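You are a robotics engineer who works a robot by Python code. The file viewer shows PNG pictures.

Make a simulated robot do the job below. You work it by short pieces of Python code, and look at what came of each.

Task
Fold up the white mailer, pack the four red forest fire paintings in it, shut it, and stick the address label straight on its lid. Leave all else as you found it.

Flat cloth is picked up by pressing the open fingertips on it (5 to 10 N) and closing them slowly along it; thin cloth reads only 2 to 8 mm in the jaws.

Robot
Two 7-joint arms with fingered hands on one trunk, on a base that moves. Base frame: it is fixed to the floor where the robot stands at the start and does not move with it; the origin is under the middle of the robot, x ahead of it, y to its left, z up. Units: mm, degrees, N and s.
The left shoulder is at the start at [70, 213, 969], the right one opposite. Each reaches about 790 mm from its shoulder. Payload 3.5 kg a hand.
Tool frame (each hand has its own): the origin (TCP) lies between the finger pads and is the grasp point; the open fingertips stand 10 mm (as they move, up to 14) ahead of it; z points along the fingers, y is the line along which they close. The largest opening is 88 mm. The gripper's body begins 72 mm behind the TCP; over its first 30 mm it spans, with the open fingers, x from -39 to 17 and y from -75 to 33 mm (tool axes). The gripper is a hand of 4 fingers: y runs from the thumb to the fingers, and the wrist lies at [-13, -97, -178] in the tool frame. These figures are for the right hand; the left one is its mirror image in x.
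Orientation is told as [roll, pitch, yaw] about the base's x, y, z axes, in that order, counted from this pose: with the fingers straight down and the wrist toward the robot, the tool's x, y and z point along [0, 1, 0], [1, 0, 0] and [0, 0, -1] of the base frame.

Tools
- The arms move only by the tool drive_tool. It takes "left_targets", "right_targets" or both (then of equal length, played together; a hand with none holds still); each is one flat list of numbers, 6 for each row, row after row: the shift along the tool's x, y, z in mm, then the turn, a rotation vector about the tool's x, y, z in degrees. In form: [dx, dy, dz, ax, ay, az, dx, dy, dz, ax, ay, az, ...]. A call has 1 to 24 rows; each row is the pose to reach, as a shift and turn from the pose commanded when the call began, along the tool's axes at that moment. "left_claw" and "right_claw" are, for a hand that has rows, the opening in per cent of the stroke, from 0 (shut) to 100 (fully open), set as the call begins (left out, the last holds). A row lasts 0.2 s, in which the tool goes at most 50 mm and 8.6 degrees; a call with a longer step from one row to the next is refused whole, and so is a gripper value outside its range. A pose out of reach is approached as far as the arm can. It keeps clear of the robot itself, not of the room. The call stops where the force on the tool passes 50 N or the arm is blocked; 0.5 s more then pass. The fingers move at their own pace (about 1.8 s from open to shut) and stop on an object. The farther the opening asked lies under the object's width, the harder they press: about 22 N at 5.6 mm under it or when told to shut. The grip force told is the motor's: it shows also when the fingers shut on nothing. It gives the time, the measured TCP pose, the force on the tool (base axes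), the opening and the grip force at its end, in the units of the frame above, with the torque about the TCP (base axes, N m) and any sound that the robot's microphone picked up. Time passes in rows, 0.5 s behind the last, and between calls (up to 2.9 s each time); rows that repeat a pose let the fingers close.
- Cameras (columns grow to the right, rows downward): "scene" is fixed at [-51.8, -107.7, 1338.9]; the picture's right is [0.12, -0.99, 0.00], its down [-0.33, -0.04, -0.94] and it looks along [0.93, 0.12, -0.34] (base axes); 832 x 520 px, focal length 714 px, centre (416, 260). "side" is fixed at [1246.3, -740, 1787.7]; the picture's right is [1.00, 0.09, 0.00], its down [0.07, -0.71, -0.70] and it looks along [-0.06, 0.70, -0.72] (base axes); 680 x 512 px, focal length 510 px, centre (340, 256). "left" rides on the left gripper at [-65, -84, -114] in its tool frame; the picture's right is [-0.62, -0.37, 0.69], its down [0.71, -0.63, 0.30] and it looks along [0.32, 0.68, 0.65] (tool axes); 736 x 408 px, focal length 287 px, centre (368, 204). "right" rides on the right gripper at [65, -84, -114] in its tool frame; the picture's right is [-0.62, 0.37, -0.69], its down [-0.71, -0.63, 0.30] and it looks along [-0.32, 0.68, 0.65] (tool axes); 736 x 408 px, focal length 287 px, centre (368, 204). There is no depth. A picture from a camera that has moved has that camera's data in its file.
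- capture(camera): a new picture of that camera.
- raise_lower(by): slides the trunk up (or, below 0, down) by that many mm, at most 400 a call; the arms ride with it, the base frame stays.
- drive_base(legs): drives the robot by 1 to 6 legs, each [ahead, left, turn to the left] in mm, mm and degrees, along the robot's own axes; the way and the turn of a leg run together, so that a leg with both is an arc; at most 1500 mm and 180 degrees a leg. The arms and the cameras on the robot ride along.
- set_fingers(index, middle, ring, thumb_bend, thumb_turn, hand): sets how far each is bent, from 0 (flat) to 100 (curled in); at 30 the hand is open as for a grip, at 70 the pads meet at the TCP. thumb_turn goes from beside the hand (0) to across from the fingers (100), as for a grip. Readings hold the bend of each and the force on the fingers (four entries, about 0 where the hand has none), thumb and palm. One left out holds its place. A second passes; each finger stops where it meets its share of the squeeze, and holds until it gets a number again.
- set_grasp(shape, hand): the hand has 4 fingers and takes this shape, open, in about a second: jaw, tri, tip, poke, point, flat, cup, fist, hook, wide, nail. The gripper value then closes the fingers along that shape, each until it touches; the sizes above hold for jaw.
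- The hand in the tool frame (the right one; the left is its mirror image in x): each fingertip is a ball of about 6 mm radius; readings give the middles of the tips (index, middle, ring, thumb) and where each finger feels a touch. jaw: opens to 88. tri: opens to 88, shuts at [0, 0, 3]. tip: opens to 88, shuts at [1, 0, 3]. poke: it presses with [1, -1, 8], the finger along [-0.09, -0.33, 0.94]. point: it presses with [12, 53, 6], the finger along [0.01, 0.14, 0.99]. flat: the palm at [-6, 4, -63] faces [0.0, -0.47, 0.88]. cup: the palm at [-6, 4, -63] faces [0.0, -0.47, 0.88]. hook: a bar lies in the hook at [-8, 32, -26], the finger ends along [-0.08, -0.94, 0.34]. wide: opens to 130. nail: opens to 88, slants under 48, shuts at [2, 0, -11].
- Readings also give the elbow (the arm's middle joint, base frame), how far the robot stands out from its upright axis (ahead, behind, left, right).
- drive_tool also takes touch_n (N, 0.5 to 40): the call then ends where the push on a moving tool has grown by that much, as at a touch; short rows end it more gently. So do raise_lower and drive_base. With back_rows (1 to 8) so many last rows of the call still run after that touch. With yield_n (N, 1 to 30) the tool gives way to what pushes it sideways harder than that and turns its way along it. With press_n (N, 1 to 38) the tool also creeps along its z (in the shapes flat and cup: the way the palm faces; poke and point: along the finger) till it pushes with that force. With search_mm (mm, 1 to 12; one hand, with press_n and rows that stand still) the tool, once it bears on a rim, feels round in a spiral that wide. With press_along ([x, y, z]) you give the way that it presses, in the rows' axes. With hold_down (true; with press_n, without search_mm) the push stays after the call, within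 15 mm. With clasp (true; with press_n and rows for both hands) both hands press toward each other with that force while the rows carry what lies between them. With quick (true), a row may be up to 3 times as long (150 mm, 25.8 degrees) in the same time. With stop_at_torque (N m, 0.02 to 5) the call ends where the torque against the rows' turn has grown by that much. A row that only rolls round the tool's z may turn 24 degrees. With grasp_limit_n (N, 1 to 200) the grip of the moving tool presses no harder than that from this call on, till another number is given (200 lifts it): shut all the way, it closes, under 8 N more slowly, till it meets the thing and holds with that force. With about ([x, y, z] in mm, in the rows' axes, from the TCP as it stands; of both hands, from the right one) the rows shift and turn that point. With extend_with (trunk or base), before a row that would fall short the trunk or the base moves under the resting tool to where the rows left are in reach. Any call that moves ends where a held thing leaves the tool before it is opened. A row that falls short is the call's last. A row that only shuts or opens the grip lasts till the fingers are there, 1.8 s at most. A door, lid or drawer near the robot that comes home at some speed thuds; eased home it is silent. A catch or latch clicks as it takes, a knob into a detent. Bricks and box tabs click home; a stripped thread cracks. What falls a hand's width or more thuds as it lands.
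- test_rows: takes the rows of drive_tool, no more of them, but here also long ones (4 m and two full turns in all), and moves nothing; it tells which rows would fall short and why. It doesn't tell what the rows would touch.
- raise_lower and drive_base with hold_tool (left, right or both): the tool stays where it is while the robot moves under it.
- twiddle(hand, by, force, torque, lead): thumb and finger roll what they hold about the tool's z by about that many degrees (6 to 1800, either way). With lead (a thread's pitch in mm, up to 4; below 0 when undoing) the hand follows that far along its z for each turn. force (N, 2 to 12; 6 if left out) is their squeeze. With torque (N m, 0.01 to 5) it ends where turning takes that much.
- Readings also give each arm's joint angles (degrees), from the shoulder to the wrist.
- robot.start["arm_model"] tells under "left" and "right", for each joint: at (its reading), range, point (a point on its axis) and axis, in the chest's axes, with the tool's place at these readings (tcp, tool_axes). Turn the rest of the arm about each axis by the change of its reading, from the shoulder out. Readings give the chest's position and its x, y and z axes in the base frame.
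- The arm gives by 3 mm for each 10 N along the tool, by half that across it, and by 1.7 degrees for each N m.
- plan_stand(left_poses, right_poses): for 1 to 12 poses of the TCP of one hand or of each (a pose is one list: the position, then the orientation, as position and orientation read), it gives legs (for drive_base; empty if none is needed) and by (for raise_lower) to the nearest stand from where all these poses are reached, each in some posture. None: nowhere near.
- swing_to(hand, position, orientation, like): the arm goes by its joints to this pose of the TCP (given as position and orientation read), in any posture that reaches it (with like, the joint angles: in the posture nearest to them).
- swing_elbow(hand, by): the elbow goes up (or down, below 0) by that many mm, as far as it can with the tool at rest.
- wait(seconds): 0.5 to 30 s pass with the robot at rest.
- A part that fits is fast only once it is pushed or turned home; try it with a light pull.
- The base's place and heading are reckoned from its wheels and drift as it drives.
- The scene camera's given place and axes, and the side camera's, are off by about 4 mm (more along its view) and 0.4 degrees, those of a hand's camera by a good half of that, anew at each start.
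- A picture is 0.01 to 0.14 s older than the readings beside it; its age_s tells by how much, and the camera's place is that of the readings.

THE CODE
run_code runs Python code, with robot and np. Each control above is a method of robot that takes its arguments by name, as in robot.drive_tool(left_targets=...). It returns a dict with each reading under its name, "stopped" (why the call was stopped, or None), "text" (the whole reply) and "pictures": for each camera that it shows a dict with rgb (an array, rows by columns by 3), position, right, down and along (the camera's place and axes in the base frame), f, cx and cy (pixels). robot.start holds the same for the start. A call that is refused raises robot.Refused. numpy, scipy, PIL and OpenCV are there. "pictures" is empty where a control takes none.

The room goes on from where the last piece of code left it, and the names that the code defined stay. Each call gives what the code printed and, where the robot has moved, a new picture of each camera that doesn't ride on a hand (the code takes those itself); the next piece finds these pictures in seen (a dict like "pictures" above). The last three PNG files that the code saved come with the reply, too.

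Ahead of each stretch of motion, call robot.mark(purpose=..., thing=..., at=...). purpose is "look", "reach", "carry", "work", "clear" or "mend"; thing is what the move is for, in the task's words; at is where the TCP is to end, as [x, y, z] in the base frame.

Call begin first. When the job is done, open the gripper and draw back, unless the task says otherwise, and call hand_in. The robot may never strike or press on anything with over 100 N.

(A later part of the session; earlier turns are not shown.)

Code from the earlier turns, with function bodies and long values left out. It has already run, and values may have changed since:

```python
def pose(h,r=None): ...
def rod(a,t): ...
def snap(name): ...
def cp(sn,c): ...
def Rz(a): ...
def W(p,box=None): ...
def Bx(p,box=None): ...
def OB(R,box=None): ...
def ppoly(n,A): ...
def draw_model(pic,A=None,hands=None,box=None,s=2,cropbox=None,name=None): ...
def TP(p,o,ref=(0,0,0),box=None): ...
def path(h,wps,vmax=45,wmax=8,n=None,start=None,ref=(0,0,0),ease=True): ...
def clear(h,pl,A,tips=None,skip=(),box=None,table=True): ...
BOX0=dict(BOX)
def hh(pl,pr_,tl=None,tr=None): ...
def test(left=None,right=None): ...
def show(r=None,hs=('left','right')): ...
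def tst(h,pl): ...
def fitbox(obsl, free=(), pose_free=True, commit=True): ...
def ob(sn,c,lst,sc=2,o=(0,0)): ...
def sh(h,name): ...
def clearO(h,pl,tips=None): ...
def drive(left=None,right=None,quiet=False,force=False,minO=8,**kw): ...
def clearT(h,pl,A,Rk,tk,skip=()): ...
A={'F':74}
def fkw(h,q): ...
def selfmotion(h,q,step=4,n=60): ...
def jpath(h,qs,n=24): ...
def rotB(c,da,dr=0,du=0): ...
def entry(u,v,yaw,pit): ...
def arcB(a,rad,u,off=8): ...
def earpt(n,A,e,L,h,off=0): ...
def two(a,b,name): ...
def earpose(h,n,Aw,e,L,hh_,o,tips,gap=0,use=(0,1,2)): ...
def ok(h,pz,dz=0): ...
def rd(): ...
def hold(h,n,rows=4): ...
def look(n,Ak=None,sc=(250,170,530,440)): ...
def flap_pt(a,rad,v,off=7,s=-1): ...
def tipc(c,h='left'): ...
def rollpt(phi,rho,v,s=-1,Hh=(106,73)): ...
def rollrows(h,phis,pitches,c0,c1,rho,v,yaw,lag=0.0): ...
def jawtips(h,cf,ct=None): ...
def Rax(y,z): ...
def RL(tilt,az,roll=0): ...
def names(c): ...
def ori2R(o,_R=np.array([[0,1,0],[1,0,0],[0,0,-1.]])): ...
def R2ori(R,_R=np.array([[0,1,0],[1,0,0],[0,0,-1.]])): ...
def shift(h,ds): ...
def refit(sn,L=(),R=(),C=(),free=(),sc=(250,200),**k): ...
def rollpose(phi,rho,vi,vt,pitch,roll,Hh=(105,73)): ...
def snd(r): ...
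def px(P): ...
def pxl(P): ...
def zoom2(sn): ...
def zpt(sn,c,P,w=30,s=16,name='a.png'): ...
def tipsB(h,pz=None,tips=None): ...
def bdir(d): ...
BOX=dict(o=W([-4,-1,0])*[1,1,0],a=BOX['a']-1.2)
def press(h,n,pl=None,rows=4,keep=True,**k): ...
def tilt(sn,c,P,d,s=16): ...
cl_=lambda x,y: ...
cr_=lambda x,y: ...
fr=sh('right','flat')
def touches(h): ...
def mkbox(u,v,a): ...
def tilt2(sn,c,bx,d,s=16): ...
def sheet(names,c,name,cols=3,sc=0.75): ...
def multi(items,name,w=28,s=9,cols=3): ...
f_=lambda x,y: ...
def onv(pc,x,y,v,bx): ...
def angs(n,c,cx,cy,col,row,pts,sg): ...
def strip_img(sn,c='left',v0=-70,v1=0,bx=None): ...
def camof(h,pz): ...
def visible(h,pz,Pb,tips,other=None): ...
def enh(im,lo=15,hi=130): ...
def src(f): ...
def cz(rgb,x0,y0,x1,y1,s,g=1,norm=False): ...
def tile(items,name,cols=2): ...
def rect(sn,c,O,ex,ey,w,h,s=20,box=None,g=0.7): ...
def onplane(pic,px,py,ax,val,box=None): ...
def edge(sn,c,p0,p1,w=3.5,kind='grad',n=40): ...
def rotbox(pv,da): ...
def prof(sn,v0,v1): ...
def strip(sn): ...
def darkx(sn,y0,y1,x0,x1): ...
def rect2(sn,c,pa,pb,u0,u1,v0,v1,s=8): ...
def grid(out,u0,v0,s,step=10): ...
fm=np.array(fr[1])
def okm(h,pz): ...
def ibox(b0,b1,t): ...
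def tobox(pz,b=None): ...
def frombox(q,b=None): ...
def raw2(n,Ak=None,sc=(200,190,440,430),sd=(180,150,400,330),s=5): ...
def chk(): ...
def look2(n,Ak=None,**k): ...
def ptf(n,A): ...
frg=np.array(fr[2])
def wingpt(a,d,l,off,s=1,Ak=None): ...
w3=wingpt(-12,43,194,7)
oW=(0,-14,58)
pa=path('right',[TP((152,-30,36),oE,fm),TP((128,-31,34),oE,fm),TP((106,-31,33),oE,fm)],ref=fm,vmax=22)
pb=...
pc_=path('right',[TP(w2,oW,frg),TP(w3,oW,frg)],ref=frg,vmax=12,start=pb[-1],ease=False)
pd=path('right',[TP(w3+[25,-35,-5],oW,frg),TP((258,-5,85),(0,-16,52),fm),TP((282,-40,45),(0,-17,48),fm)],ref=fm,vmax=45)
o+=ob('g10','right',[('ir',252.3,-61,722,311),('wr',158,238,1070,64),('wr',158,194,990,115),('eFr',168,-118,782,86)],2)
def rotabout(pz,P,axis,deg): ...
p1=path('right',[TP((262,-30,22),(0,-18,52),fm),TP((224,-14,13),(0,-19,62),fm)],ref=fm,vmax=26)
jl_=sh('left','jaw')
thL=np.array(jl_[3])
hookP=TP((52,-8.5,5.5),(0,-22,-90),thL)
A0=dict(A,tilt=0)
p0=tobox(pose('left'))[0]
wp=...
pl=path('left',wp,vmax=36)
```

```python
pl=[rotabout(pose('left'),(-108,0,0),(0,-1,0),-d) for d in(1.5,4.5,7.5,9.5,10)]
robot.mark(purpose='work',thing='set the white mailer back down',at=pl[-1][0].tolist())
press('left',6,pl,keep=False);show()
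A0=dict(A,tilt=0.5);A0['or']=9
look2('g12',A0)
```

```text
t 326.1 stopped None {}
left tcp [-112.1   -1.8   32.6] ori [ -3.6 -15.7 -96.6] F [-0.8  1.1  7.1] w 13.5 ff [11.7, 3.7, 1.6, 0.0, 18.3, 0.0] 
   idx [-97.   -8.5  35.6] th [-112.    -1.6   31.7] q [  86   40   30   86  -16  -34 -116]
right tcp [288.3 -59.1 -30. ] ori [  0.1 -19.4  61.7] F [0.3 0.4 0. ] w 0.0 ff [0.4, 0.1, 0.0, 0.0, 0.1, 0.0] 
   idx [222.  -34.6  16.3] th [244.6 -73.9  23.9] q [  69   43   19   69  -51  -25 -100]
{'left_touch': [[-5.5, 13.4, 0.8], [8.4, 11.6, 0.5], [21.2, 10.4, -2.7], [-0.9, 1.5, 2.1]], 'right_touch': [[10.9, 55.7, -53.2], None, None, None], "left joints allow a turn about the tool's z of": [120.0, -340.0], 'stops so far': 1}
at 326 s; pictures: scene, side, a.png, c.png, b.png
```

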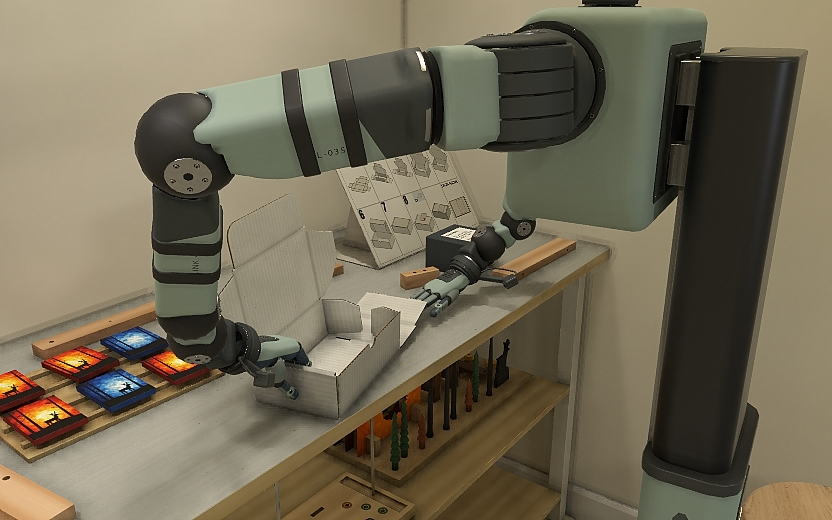

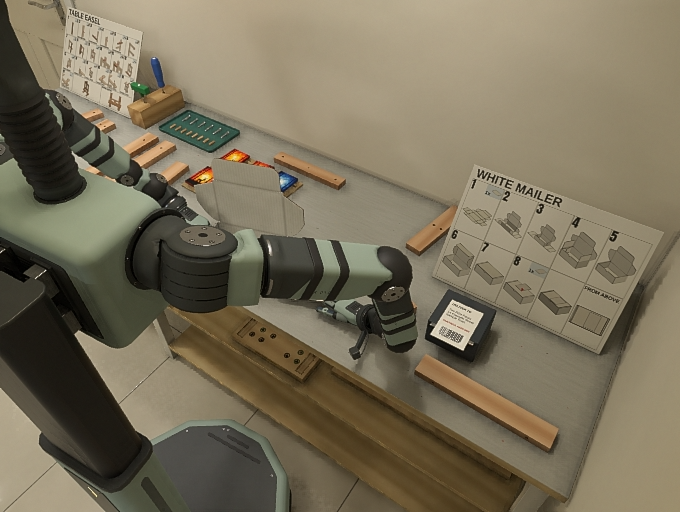

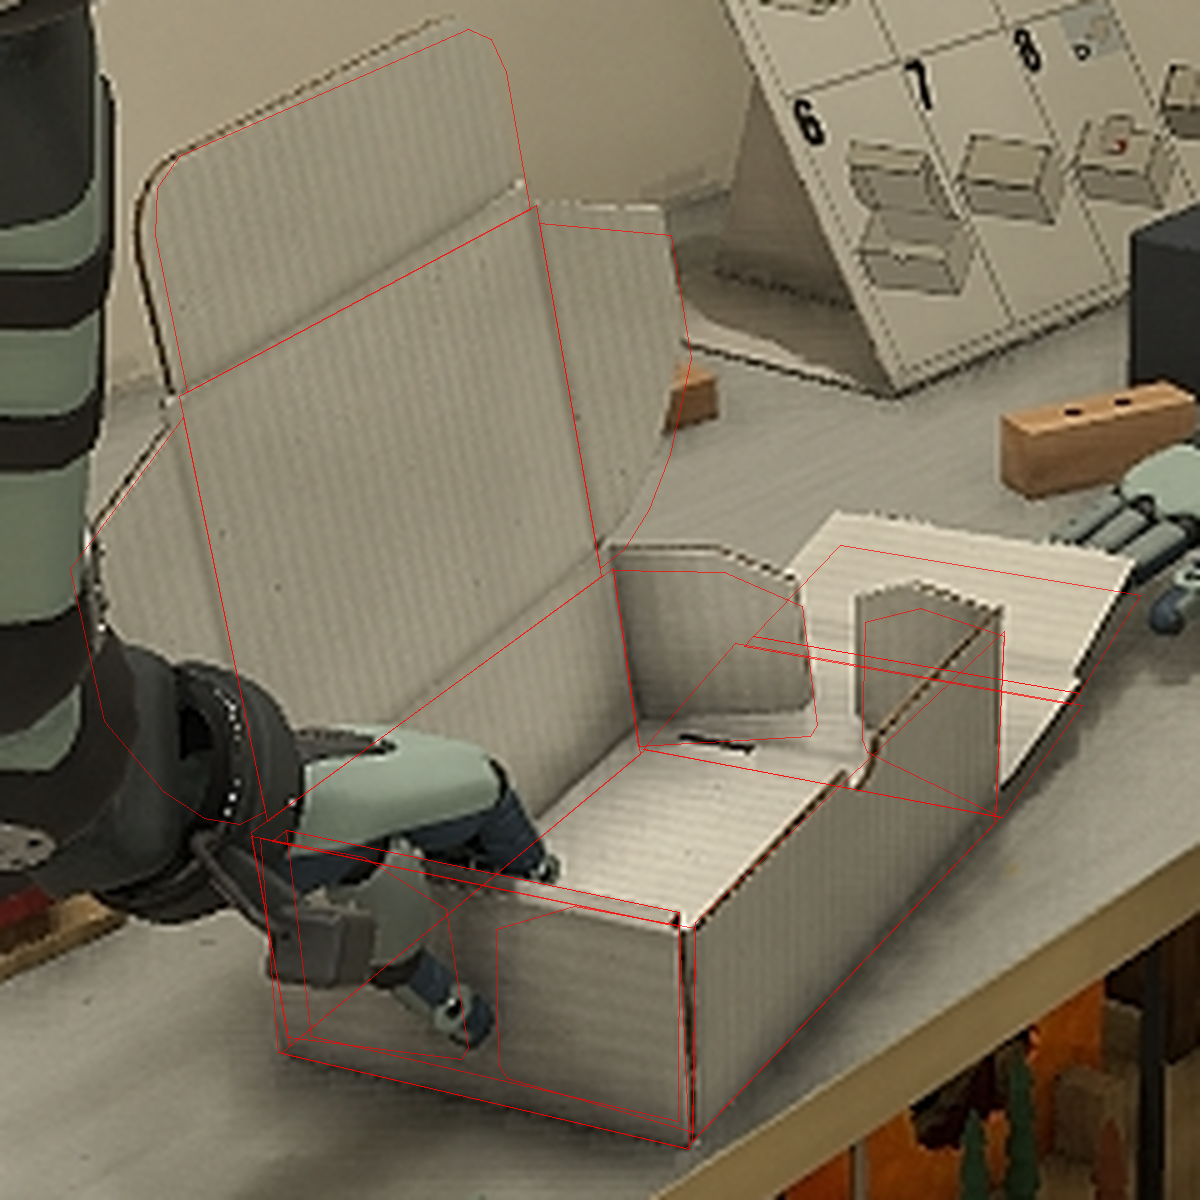

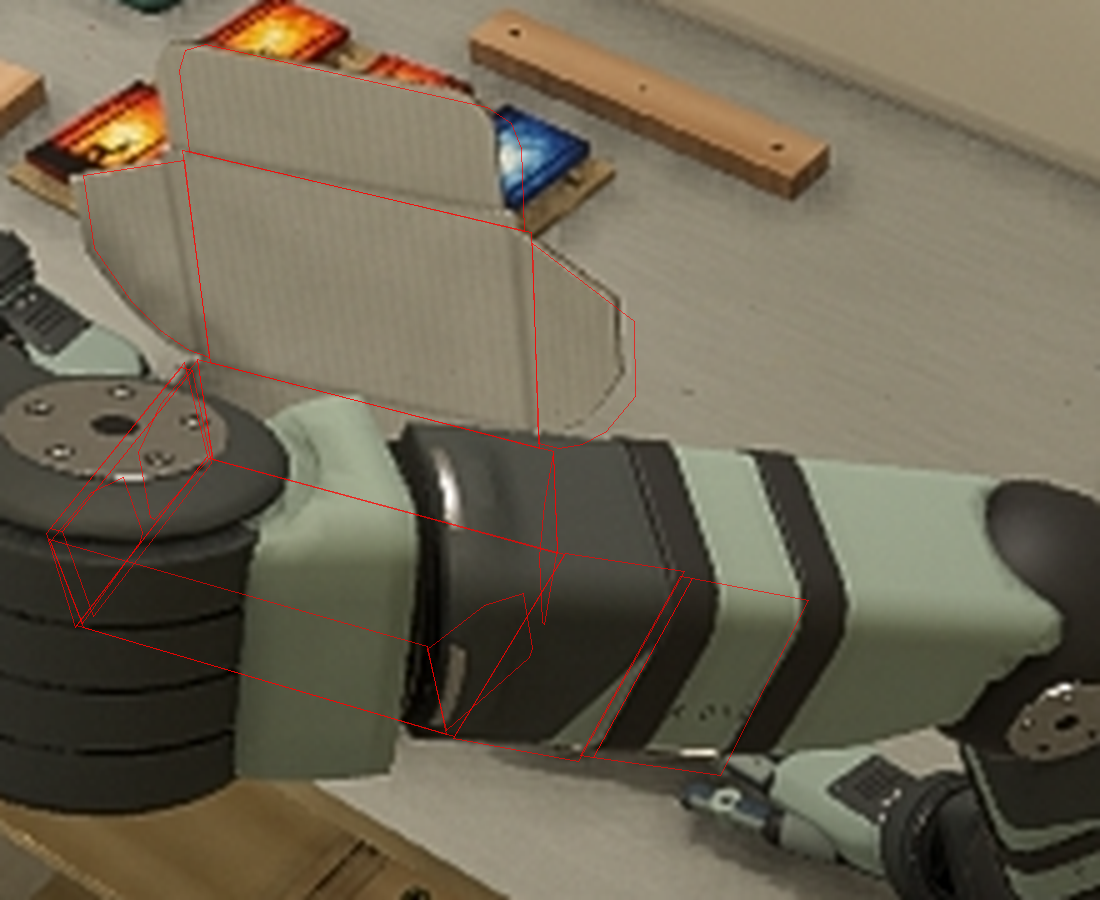

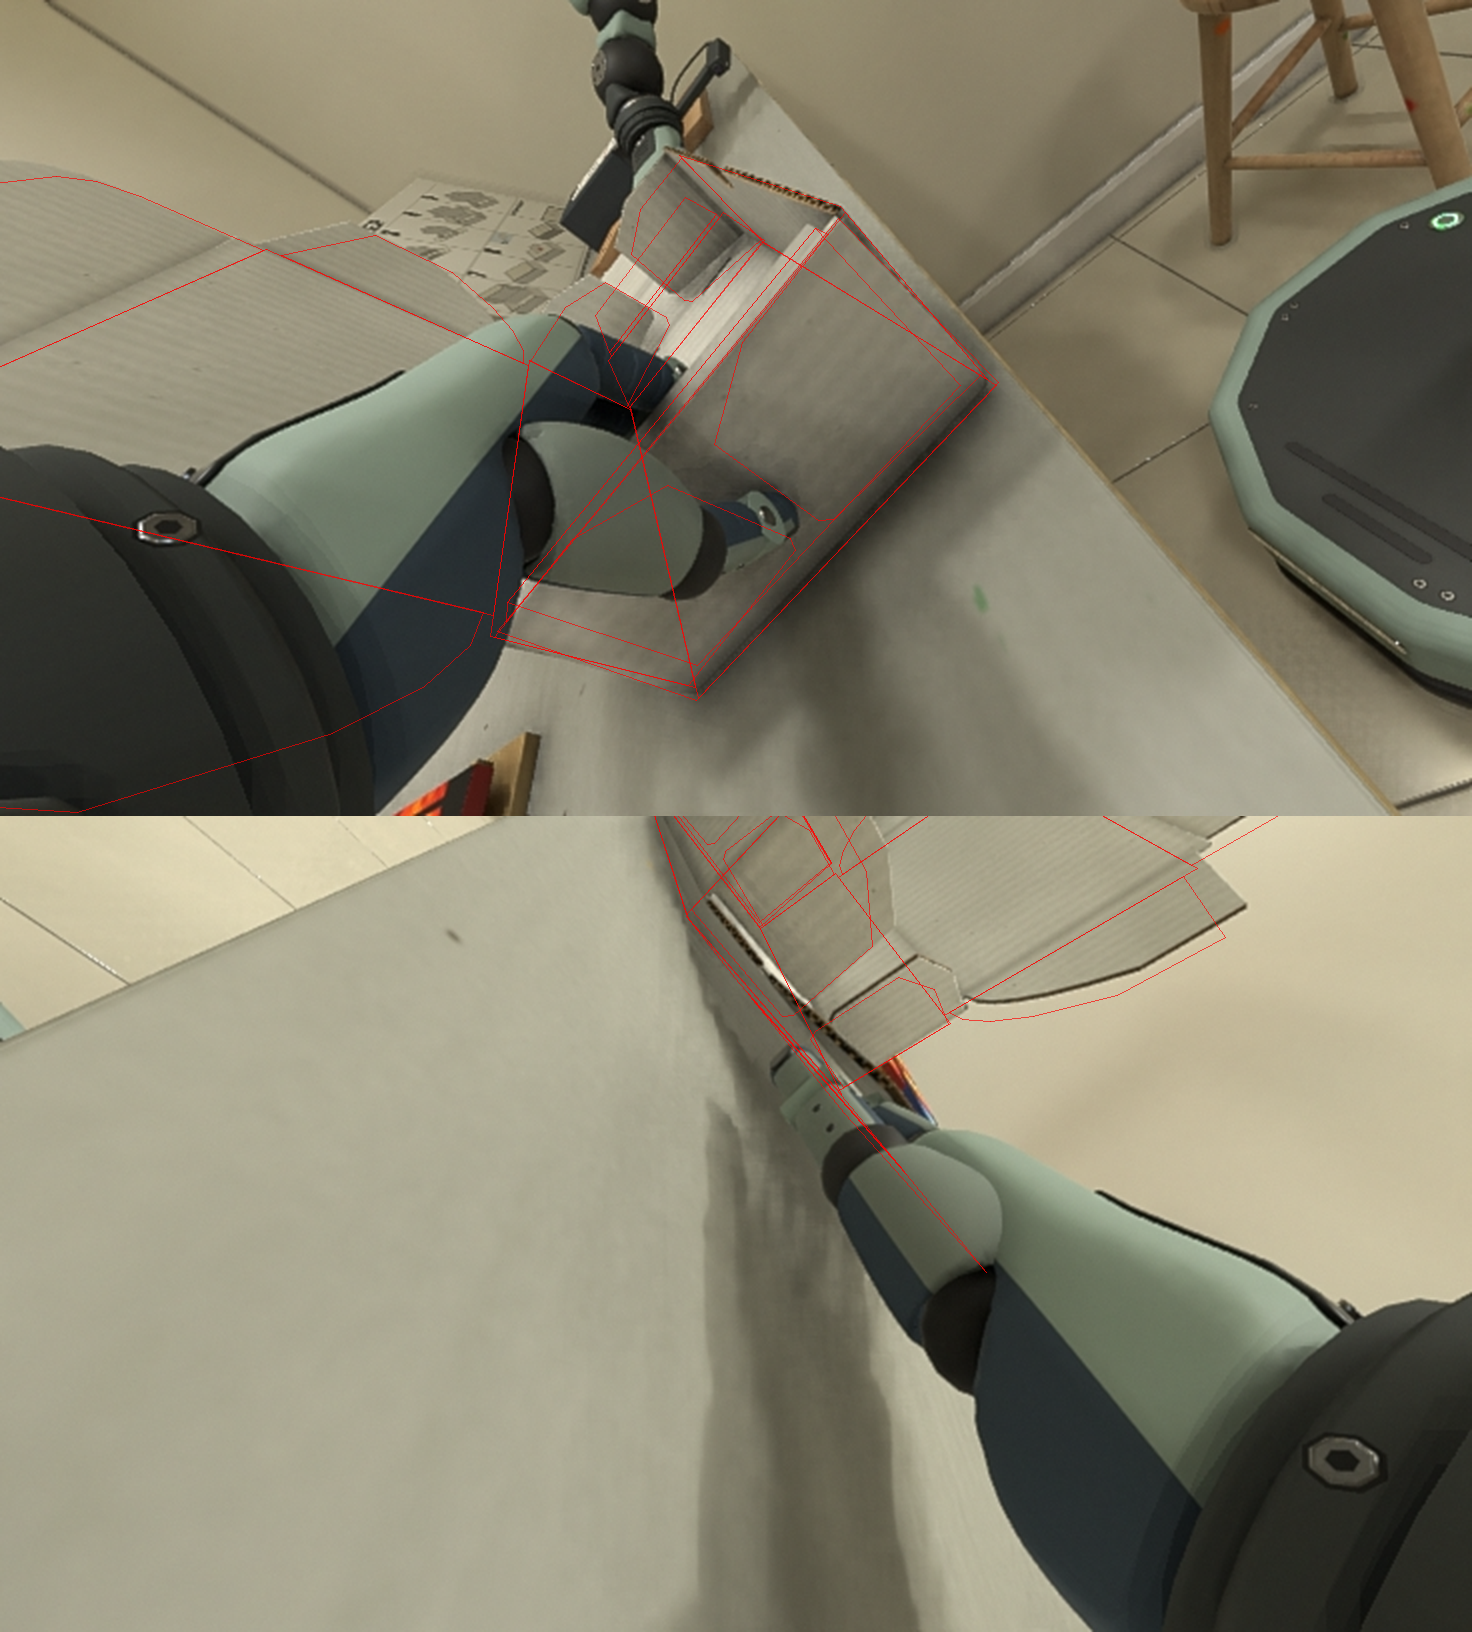

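```python
hookP=TP((50,-8.8,6),(0,-16,-90),thL)
A0=dict(A,tilt=0);A0['or']=14;A1=dict(A,tilt=3.5);A1['or']=8
print(tipsB('left',hookP,jl_),clear('left',[hookP],A0,tips=jl_,skip=('thT','th')),okm('left',hookP))
p0=tobox(pose('left'))[0]
wp=[TP(p0+[5,0,18],(-2,-15,-95)),TP(p0+[9,-2,60],(0,-14,-93)),TP(p0+[70,-6,76],(0,-14,-91)),TP((80,-9,82),(0,-15,-90)),(hookP[0]+W([3,0,0])-W([0,0,0])+[0,0,34],hookP[1]),(hookP[0]+[0,0,9],hookP[1])]
pl=path('left',wp,vmax=36)+[(hookP[0]+[0,0,3],hookP[1]),hookP];print(len(pl),tst('left',pl))
cs=[]
for k,pz in enumerate(pl):
    c=min(1,.1+(0.2*(k+1)+.25)/1.8);t=jawtips('left',c)
    cs.append(clear('left',[pz],A1 if k<len(pl)-3 else A0,tips=t)[0])
print(cs)
assert min(x[0] for x in cs[:-3])>3
robot.mark(purpose='reach',thing='right ears of the white mailer, to hold them in',at=pl[-1][0].tolist())
r=drive(left=pl,left_claw=100);print(tipsB('left'))
look2('g13',A0)
```

```text
[[145.9 -12.8  33.1]
 [147.1   0.4  31.7]
 [146.2  15.   35. ]
 [ 50.   -8.8   6. ]] [(-3, 'ring', 'eBr')] ([80, 12, 36, 82, -19, -5, -98], 0, 35)
12 every row is in reach
[(9, 'thT', 'ol'), (11, 'thT', 'ol'), (14, 'thT', 'ol'), (29, 'thT', 'tl'), (45, 'ring0', 'lid'), (45, 'ring0', 'lid'), (21, 'idxT', 'eFr'), (15, 'idxT', 'eFr'), (9, 'idx', 'eFr'), (1, 'idx', 'eFr'), (-3, 'idx', 'eFr'), (-4, 'idx', 'eFr')]
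t 328.8 stopped None {}
left tcp [101.9  -6.9  20.2] ori [  0.2 -15.6 -90. ] F [ 0.3 -0.   7.4] w 81.6 ff [0.0, 0.1, 0.0, 0.0, 7.3, 0.0] 
   idx [148.8 -10.9  30.2] th [53.5 -6.5  5.9] q [  78   15   42   83  -13   -5 -102]
{'left_touch': [None, None, None, [-2.9, -56.6, 5.4]], "left joints allow a turn about the tool's z of": [120.0, -160.0], 'stops so far': 1}
[[148.8 -10.9  30.2]
 [151.    2.8  30.5]
 [149.8  15.8  33.1]
 [ 53.5  -6.5   5.9]]
at 329 s; pictures: scene, side, a.png, c.png, b.png
```

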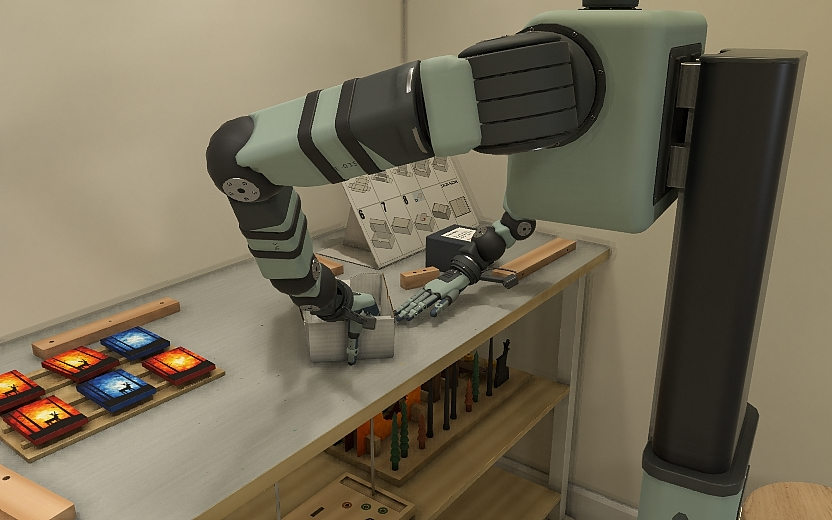

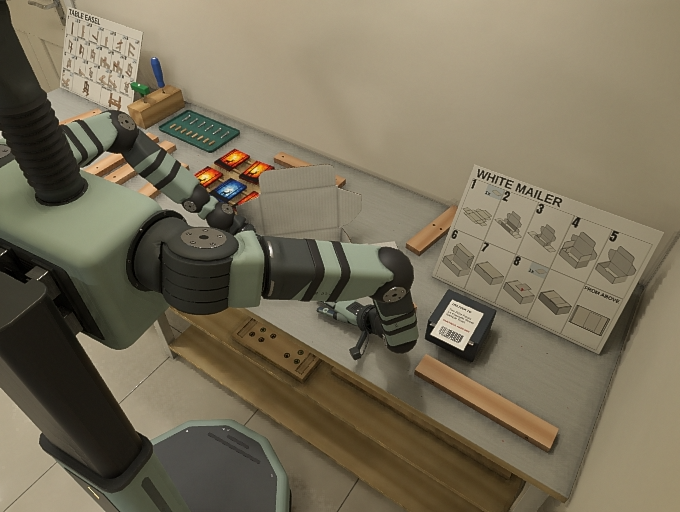

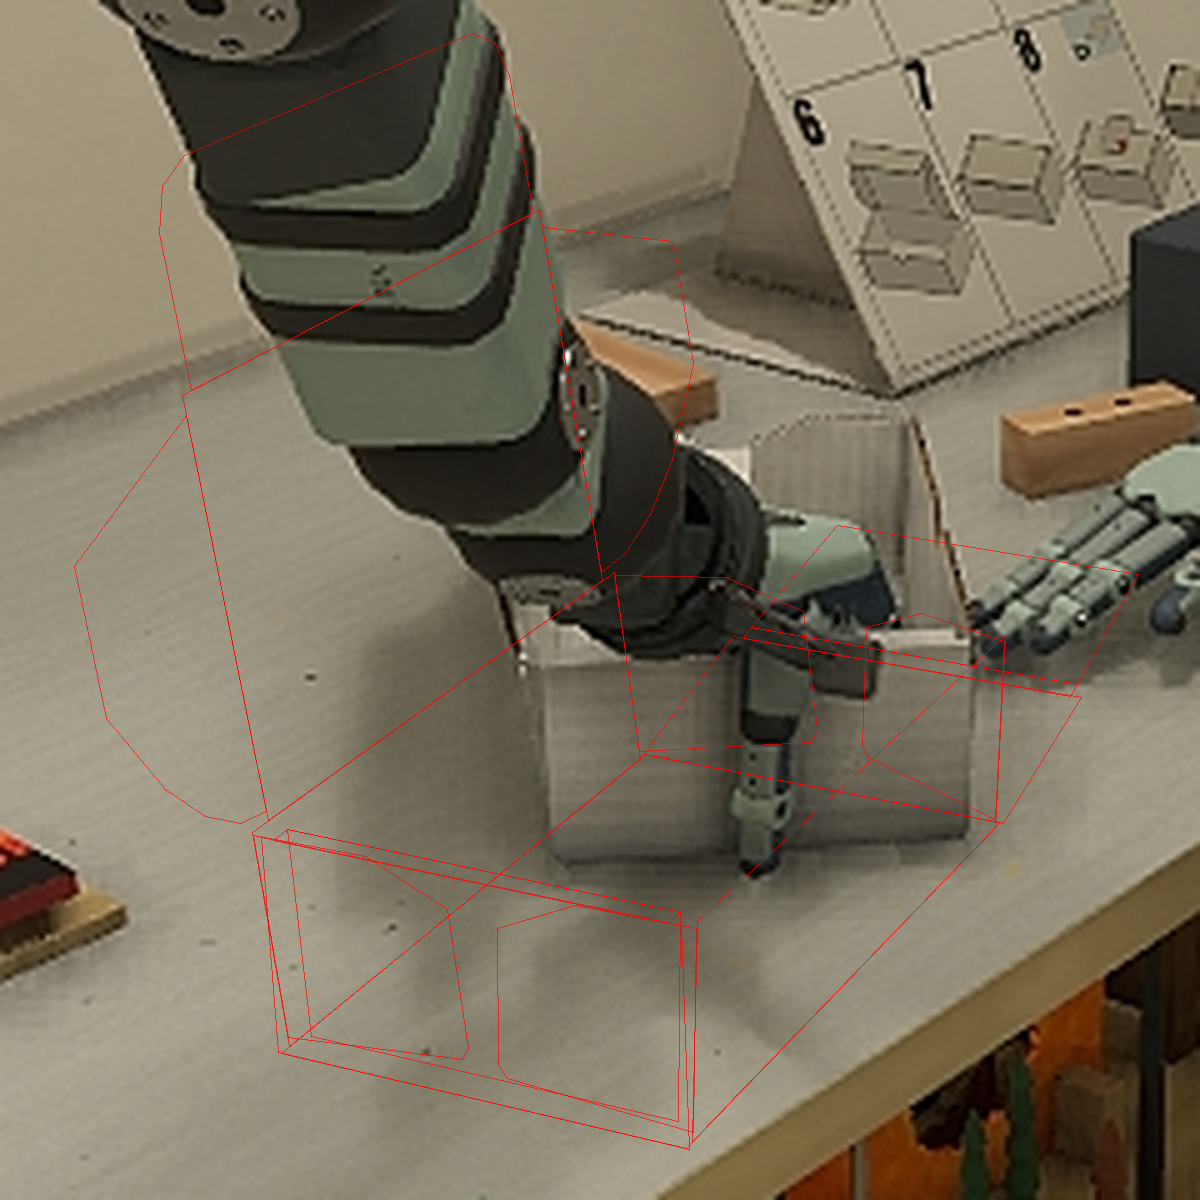

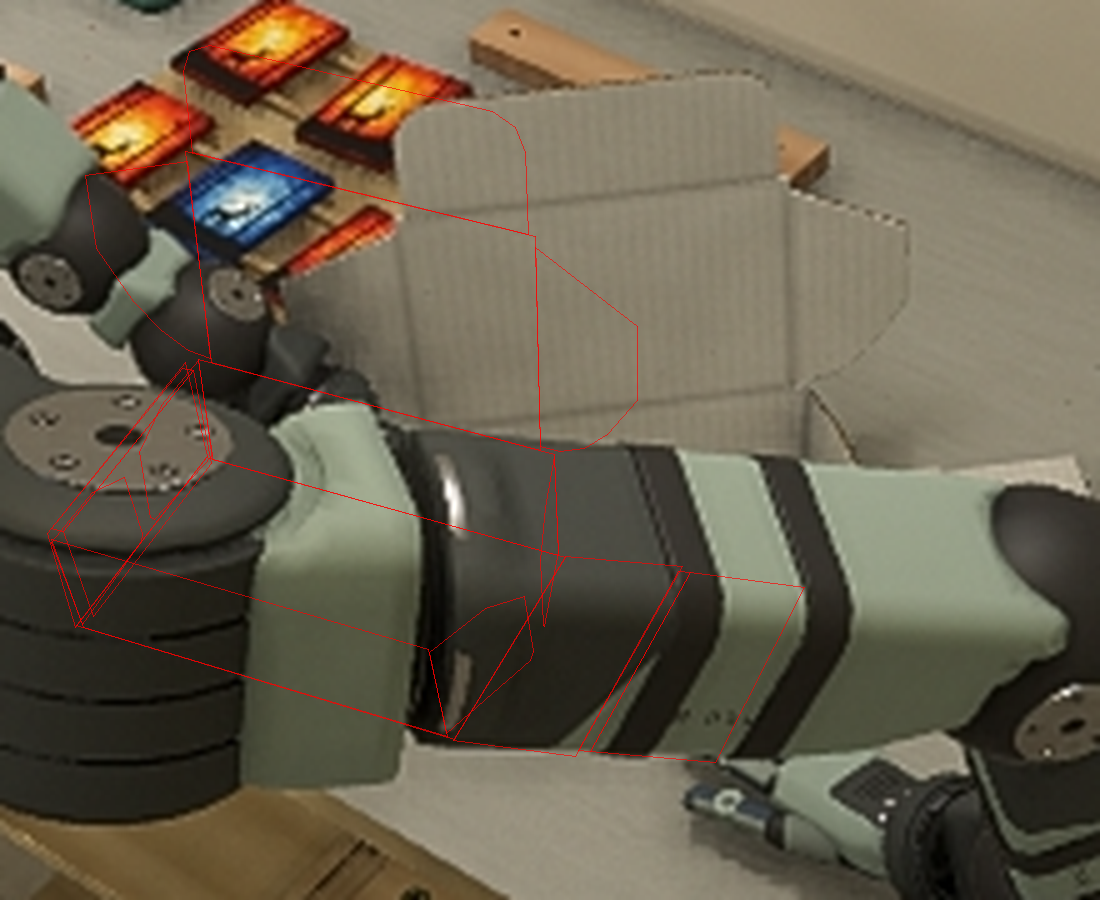

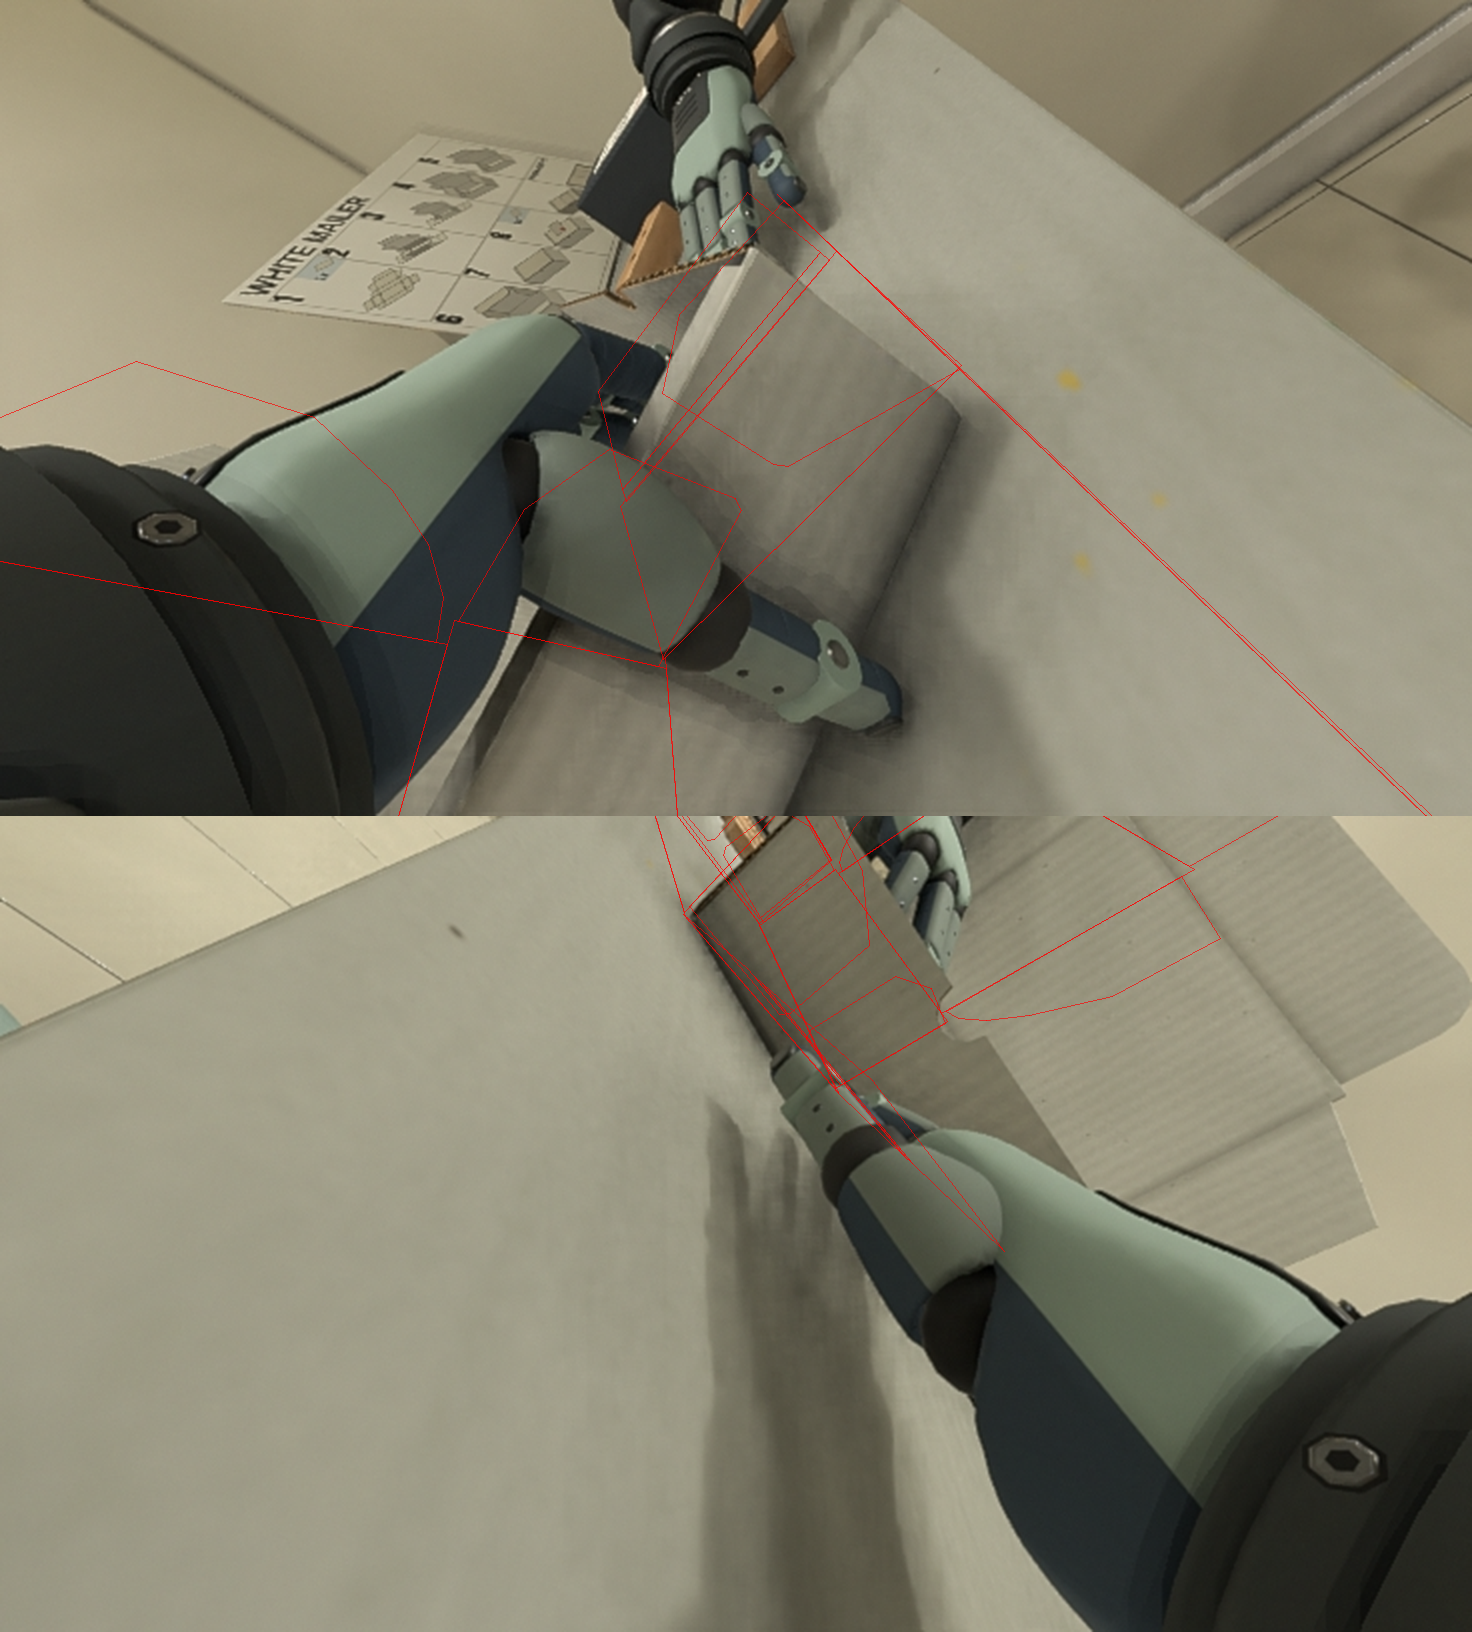

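```python
BOX.update(mkbox(0,70,32));A.update(tilt=0);A['or']=2
o=ob('g13','scene',[('ol',-109,68,556,862),('ol',-109,-68,966,838),('F',-105,-137,972,636),('F',105,-137,912,415),('eFr',168,-118,752,440)],5,(200,190))
o+=ob('g13','side',[('lid',-97,266,398,214),('lid',97,266,785,178),('wr',158,238,908,224),('ir',252.3,61,1076,457),('B',105,136,810,390)],5,(180,150))
o+=ob('g13','left',[('ol',-109,-68,961,417),('ol',-178.7,-68,754,249)],2)
o+=ob('g13','right',[('lid',97,266,1344,282),('wr',158,238,1378,411)],2)
fitbox(o,free=('F','B','wr','lid','eFr','or'))
look2('g13',sc=(260,220,480,400),sd=(220,130,480,330));show()
print([Bx(W(p),BOX0).round() for p in ppoly('ir',A)])
```

```text
box in BOX0 [-29.4  73.2   0. ] 39.92 {'F': np.float64(86.6), 'B': np.float64(86.0), 'wr': np.float64(12.8), 'lid': np.float64(-3.3), 'eFr': np.float64(71.4), 'or': np.float64(1.5)} res [-1.2 -0.7 -0.  -0.7 -0.4  0.   0.4 -0.1  0.5  0.4  0.1  1.   0.9  0.   0.7  0.8  0.1  0.   0.1 -0.1  0.6 -2.4 -0.8  0.6 -1.2 -2.  -0.1  0.2]
t 328.8 stopped None {}
left tcp [-76.9 -24.6  20.2] ori [   0.2  -15.6 -120. ] F [ 0.3 -0.2  7.4] w 81.6 ff [0.0, 0.1, 0.0, 0.0, 7.3, 0.0] 
   idx [-38.2 -51.5  30.2] th [-118.6   -0.1    5.9] q [  78   15   42   83  -13   -5 -102]
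right tcp [  60.  -164.2  -31.4] ori [  0.1 -19.5  31.7] F [0.1 0.2 0.6] w 0.0 ff [0.0, 0.1, 0.1, 0.1, 0.0, 0.0] 
   idx [  14.9 -109.9   15.1] th [  14.8 -155.2   22.6] q [  70   43   19   70  -51  -25 -100]
{'left_touch': [None, None, None, [-2.9, -56.6, 5.4]], "left joints allow a turn about the tool's z of": [120.0, -160.0], 'stops so far': 1}
[array([154., 143.,   3.]), array([203., 188.,   5.]), array([125., 282.,   5.]), array([ 72., 241.,   3.])]
at 329 s; pictures: a.png, c.png, b.png
```

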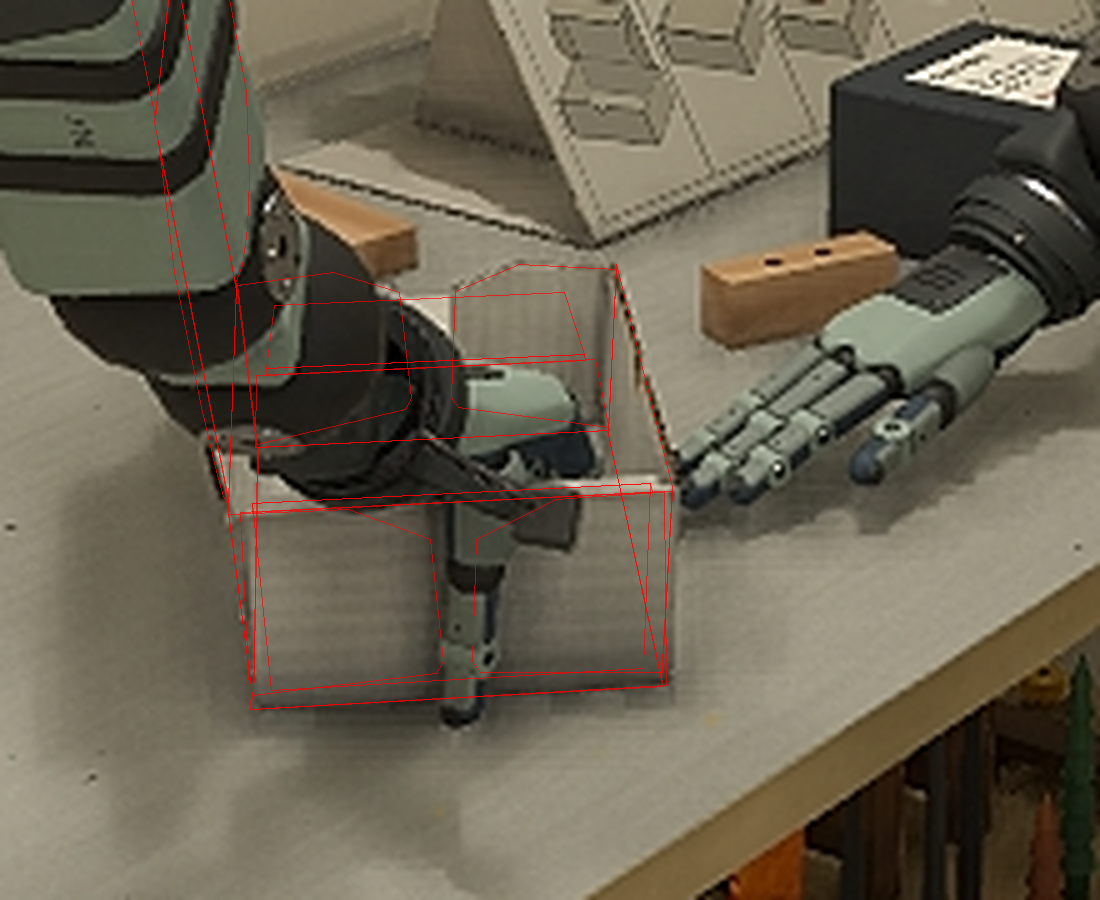

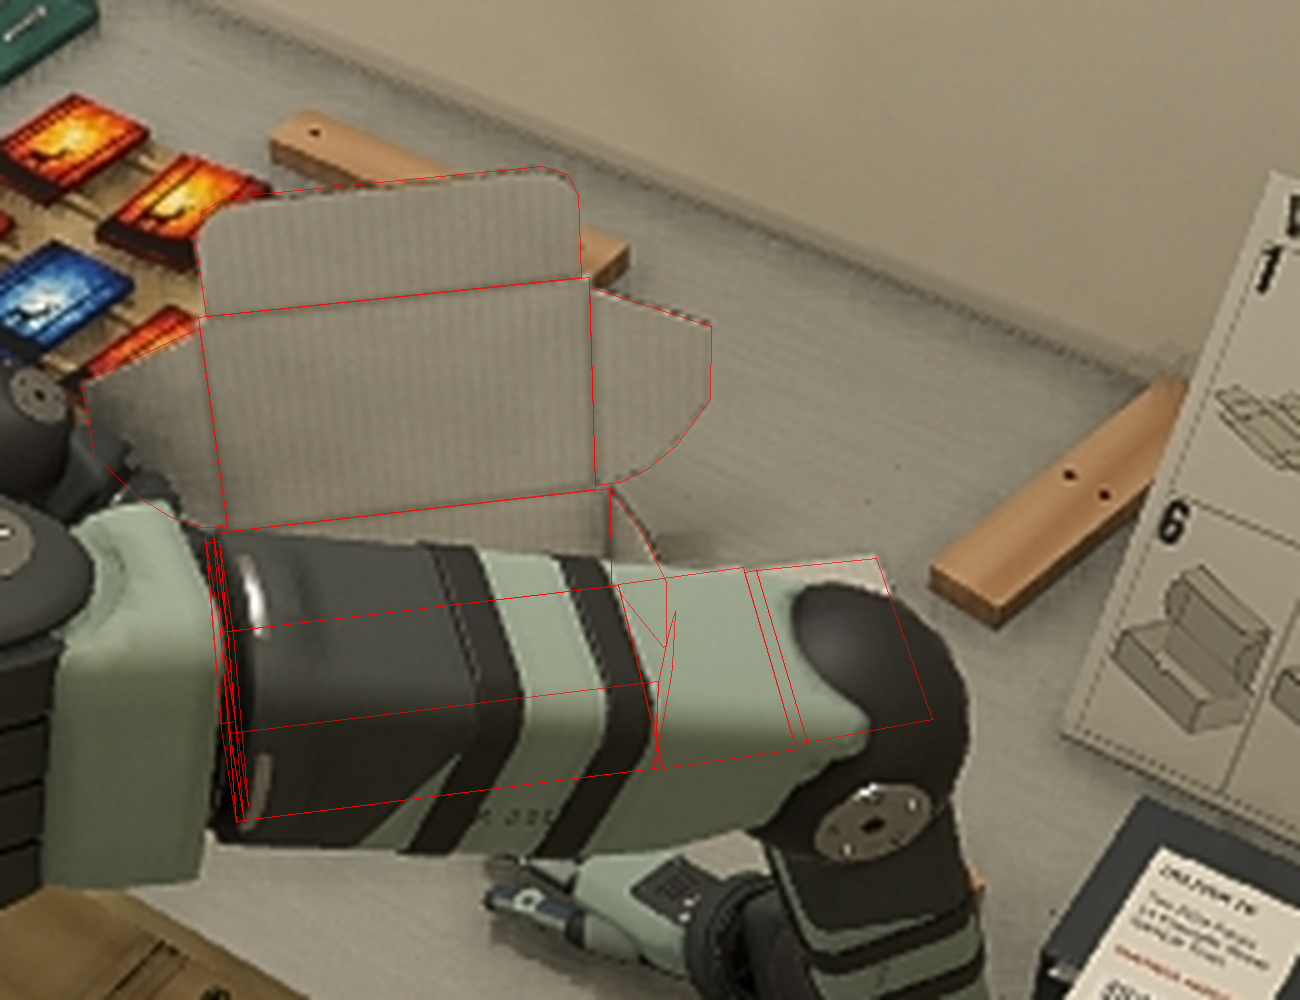

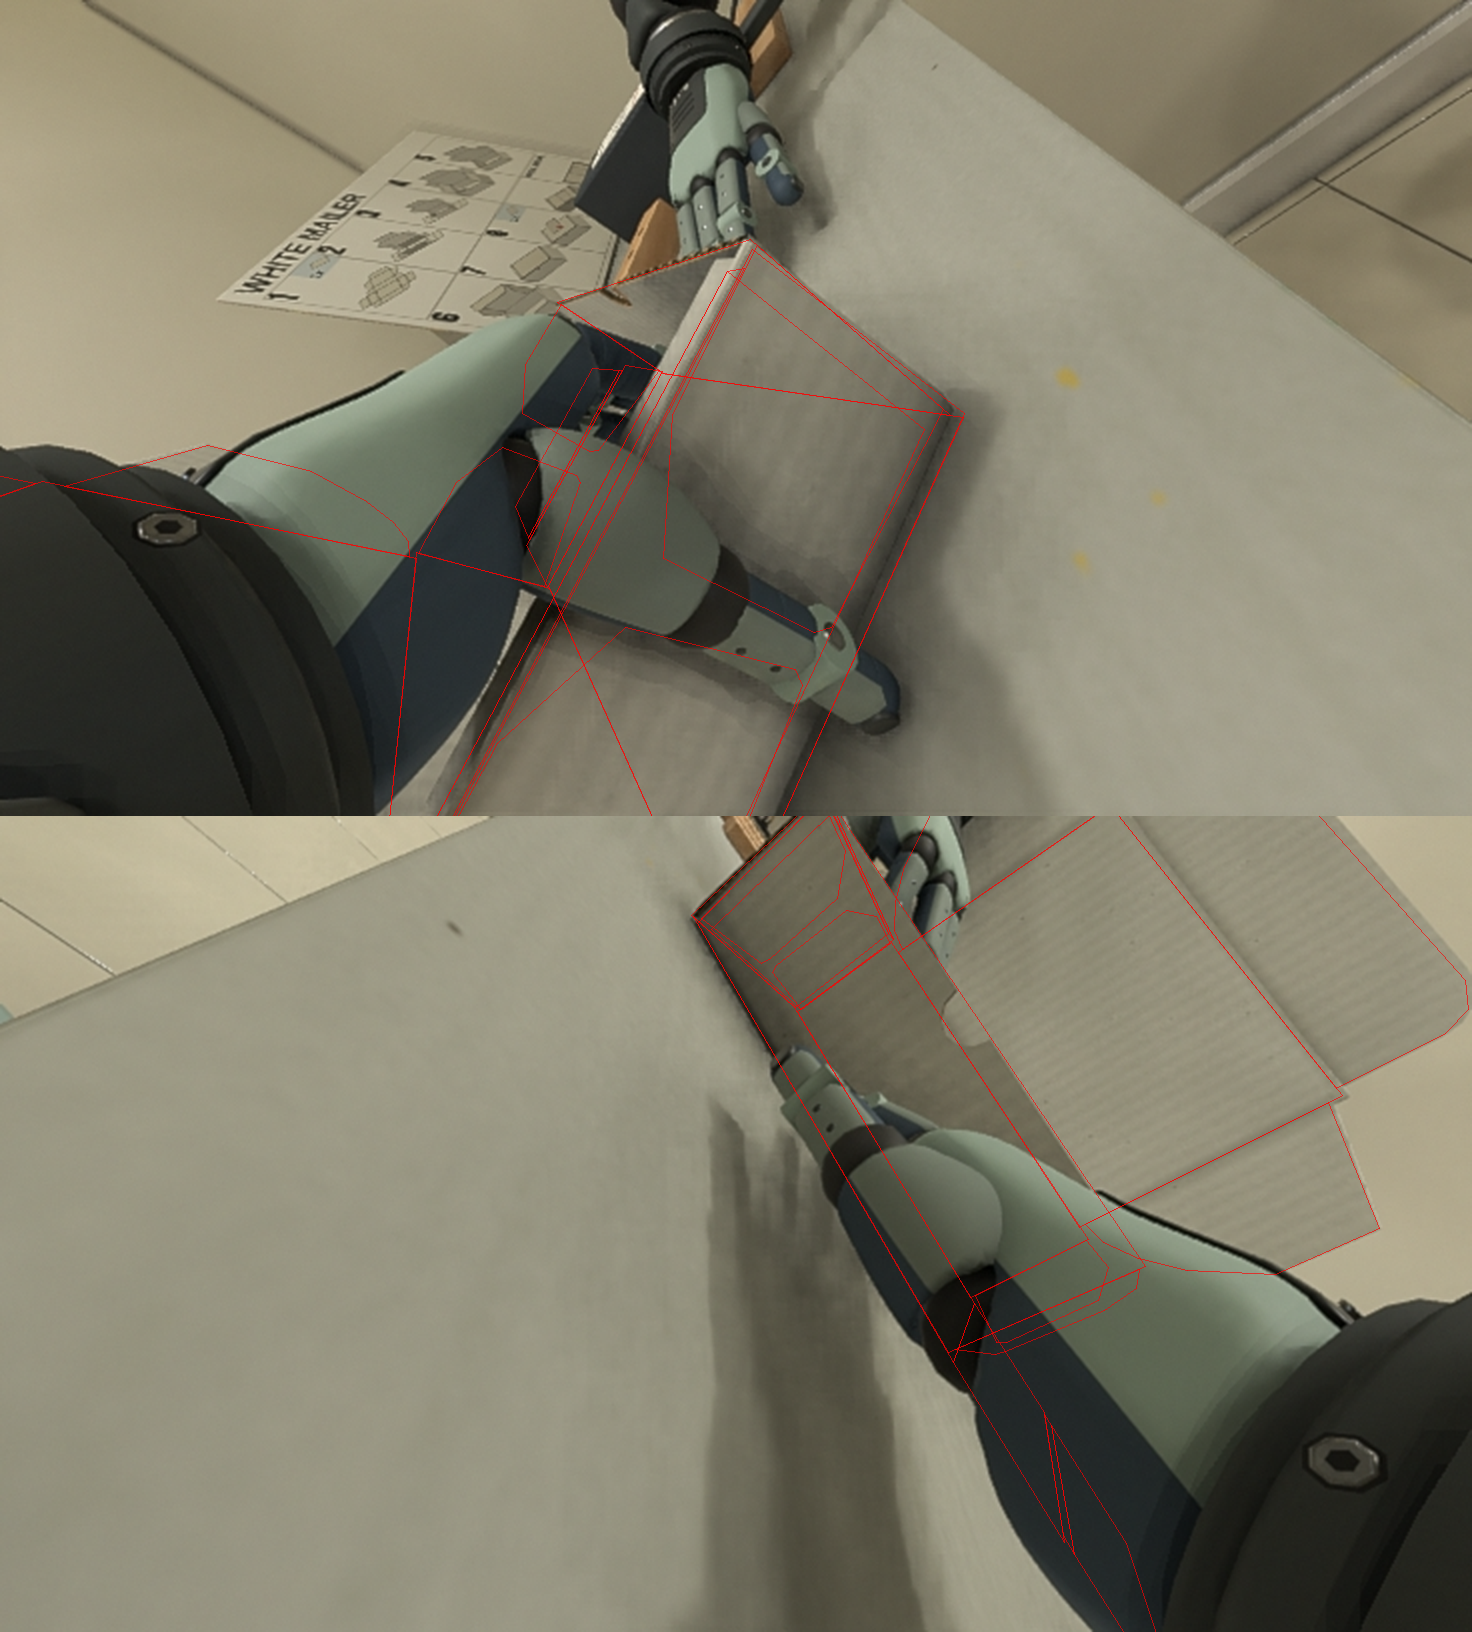

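```python
bW=mkbox(-175,-14,6)
N=10
pl=[];th0=tipsB('left')[3]
for k in range(N):
    t=0.2*(k+1)+.25;c=max(.08,1-t/1.8);s=min(1,(k+1)/6);s=s*s*(3-2*s)
    tt=jawtips('left',c)[3]
    pl.append(TP((th0[0]-2+4*min(1,k/7),th0[1]-3*s,th0[2]+3+(33-th0[2]-3)*s),(0,-15.6-2*s,-120+29*s),tt))
print([Bx(p).round().tolist() for p,R in pl])
print([clear('left',[pz],A,tips=jawtips('left',max(.08,1-(0.2*(k+1)+.25)/1.8)))[0] for k,pz in enumerate(pl)])
f0=Bx(pose('right')[0]+pose('right')[1]@fm,bW);print(f0,OB(pose('right')[1],bW))
pr_=path('right',[TP(f0+[20,-22,14],(0,-19,60),fm,bW),TP((288,-48,24),(0,-19,52),fm,bW)],ref=fm,n=6)
print(clear('right',pr_,A,tips=fr),min(clearO('right',pr_)),min(hh(pl,pr_)));test(pl,pr_+[pr_[-1]]*4)
```

```text
[[-87.0, -18.0, 24.0], [-90.0, -13.0, 27.0], [-92.0, -9.0, 32.0], [-96.0, -6.0, 37.0], [-100.0, -4.0, 40.0], [-104.0, -3.0, 40.0], [-108.0, -3.0, 39.0], [-107.0, -3.0, 39.0], [-107.0, -3.0, 39.0], [-107.0, -3.0, 39.0]]
[(-2, 'ring0', 'wl'), (4, 'thT', 'ol'), (3, 'thT', 'ol'), (3, 'thT', 'ol'), (2, 'thT', 'ol'), (2, 'thT', 'ol'), (-3, 'ringT', 'il'), (-3, 'ringT', 'il'), (-3, 'ringT', 'il'), (-3, 'ringT', 'il')]
[227.6   9.2  12.9] [  0.1 -19.5  65.6]
[(12, 'midT', 'table'), (20, 'midT', 'table'), (21, 'midT', 'table'), (21, 'midT', 'table'), (19, 'midT', 'table'), (18, 'midT', 'table')] (41, 'ring0', 'disp') (86, 'idxT', 'midT')
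every row is in reach
at 329 s; pictures: scene, side
```

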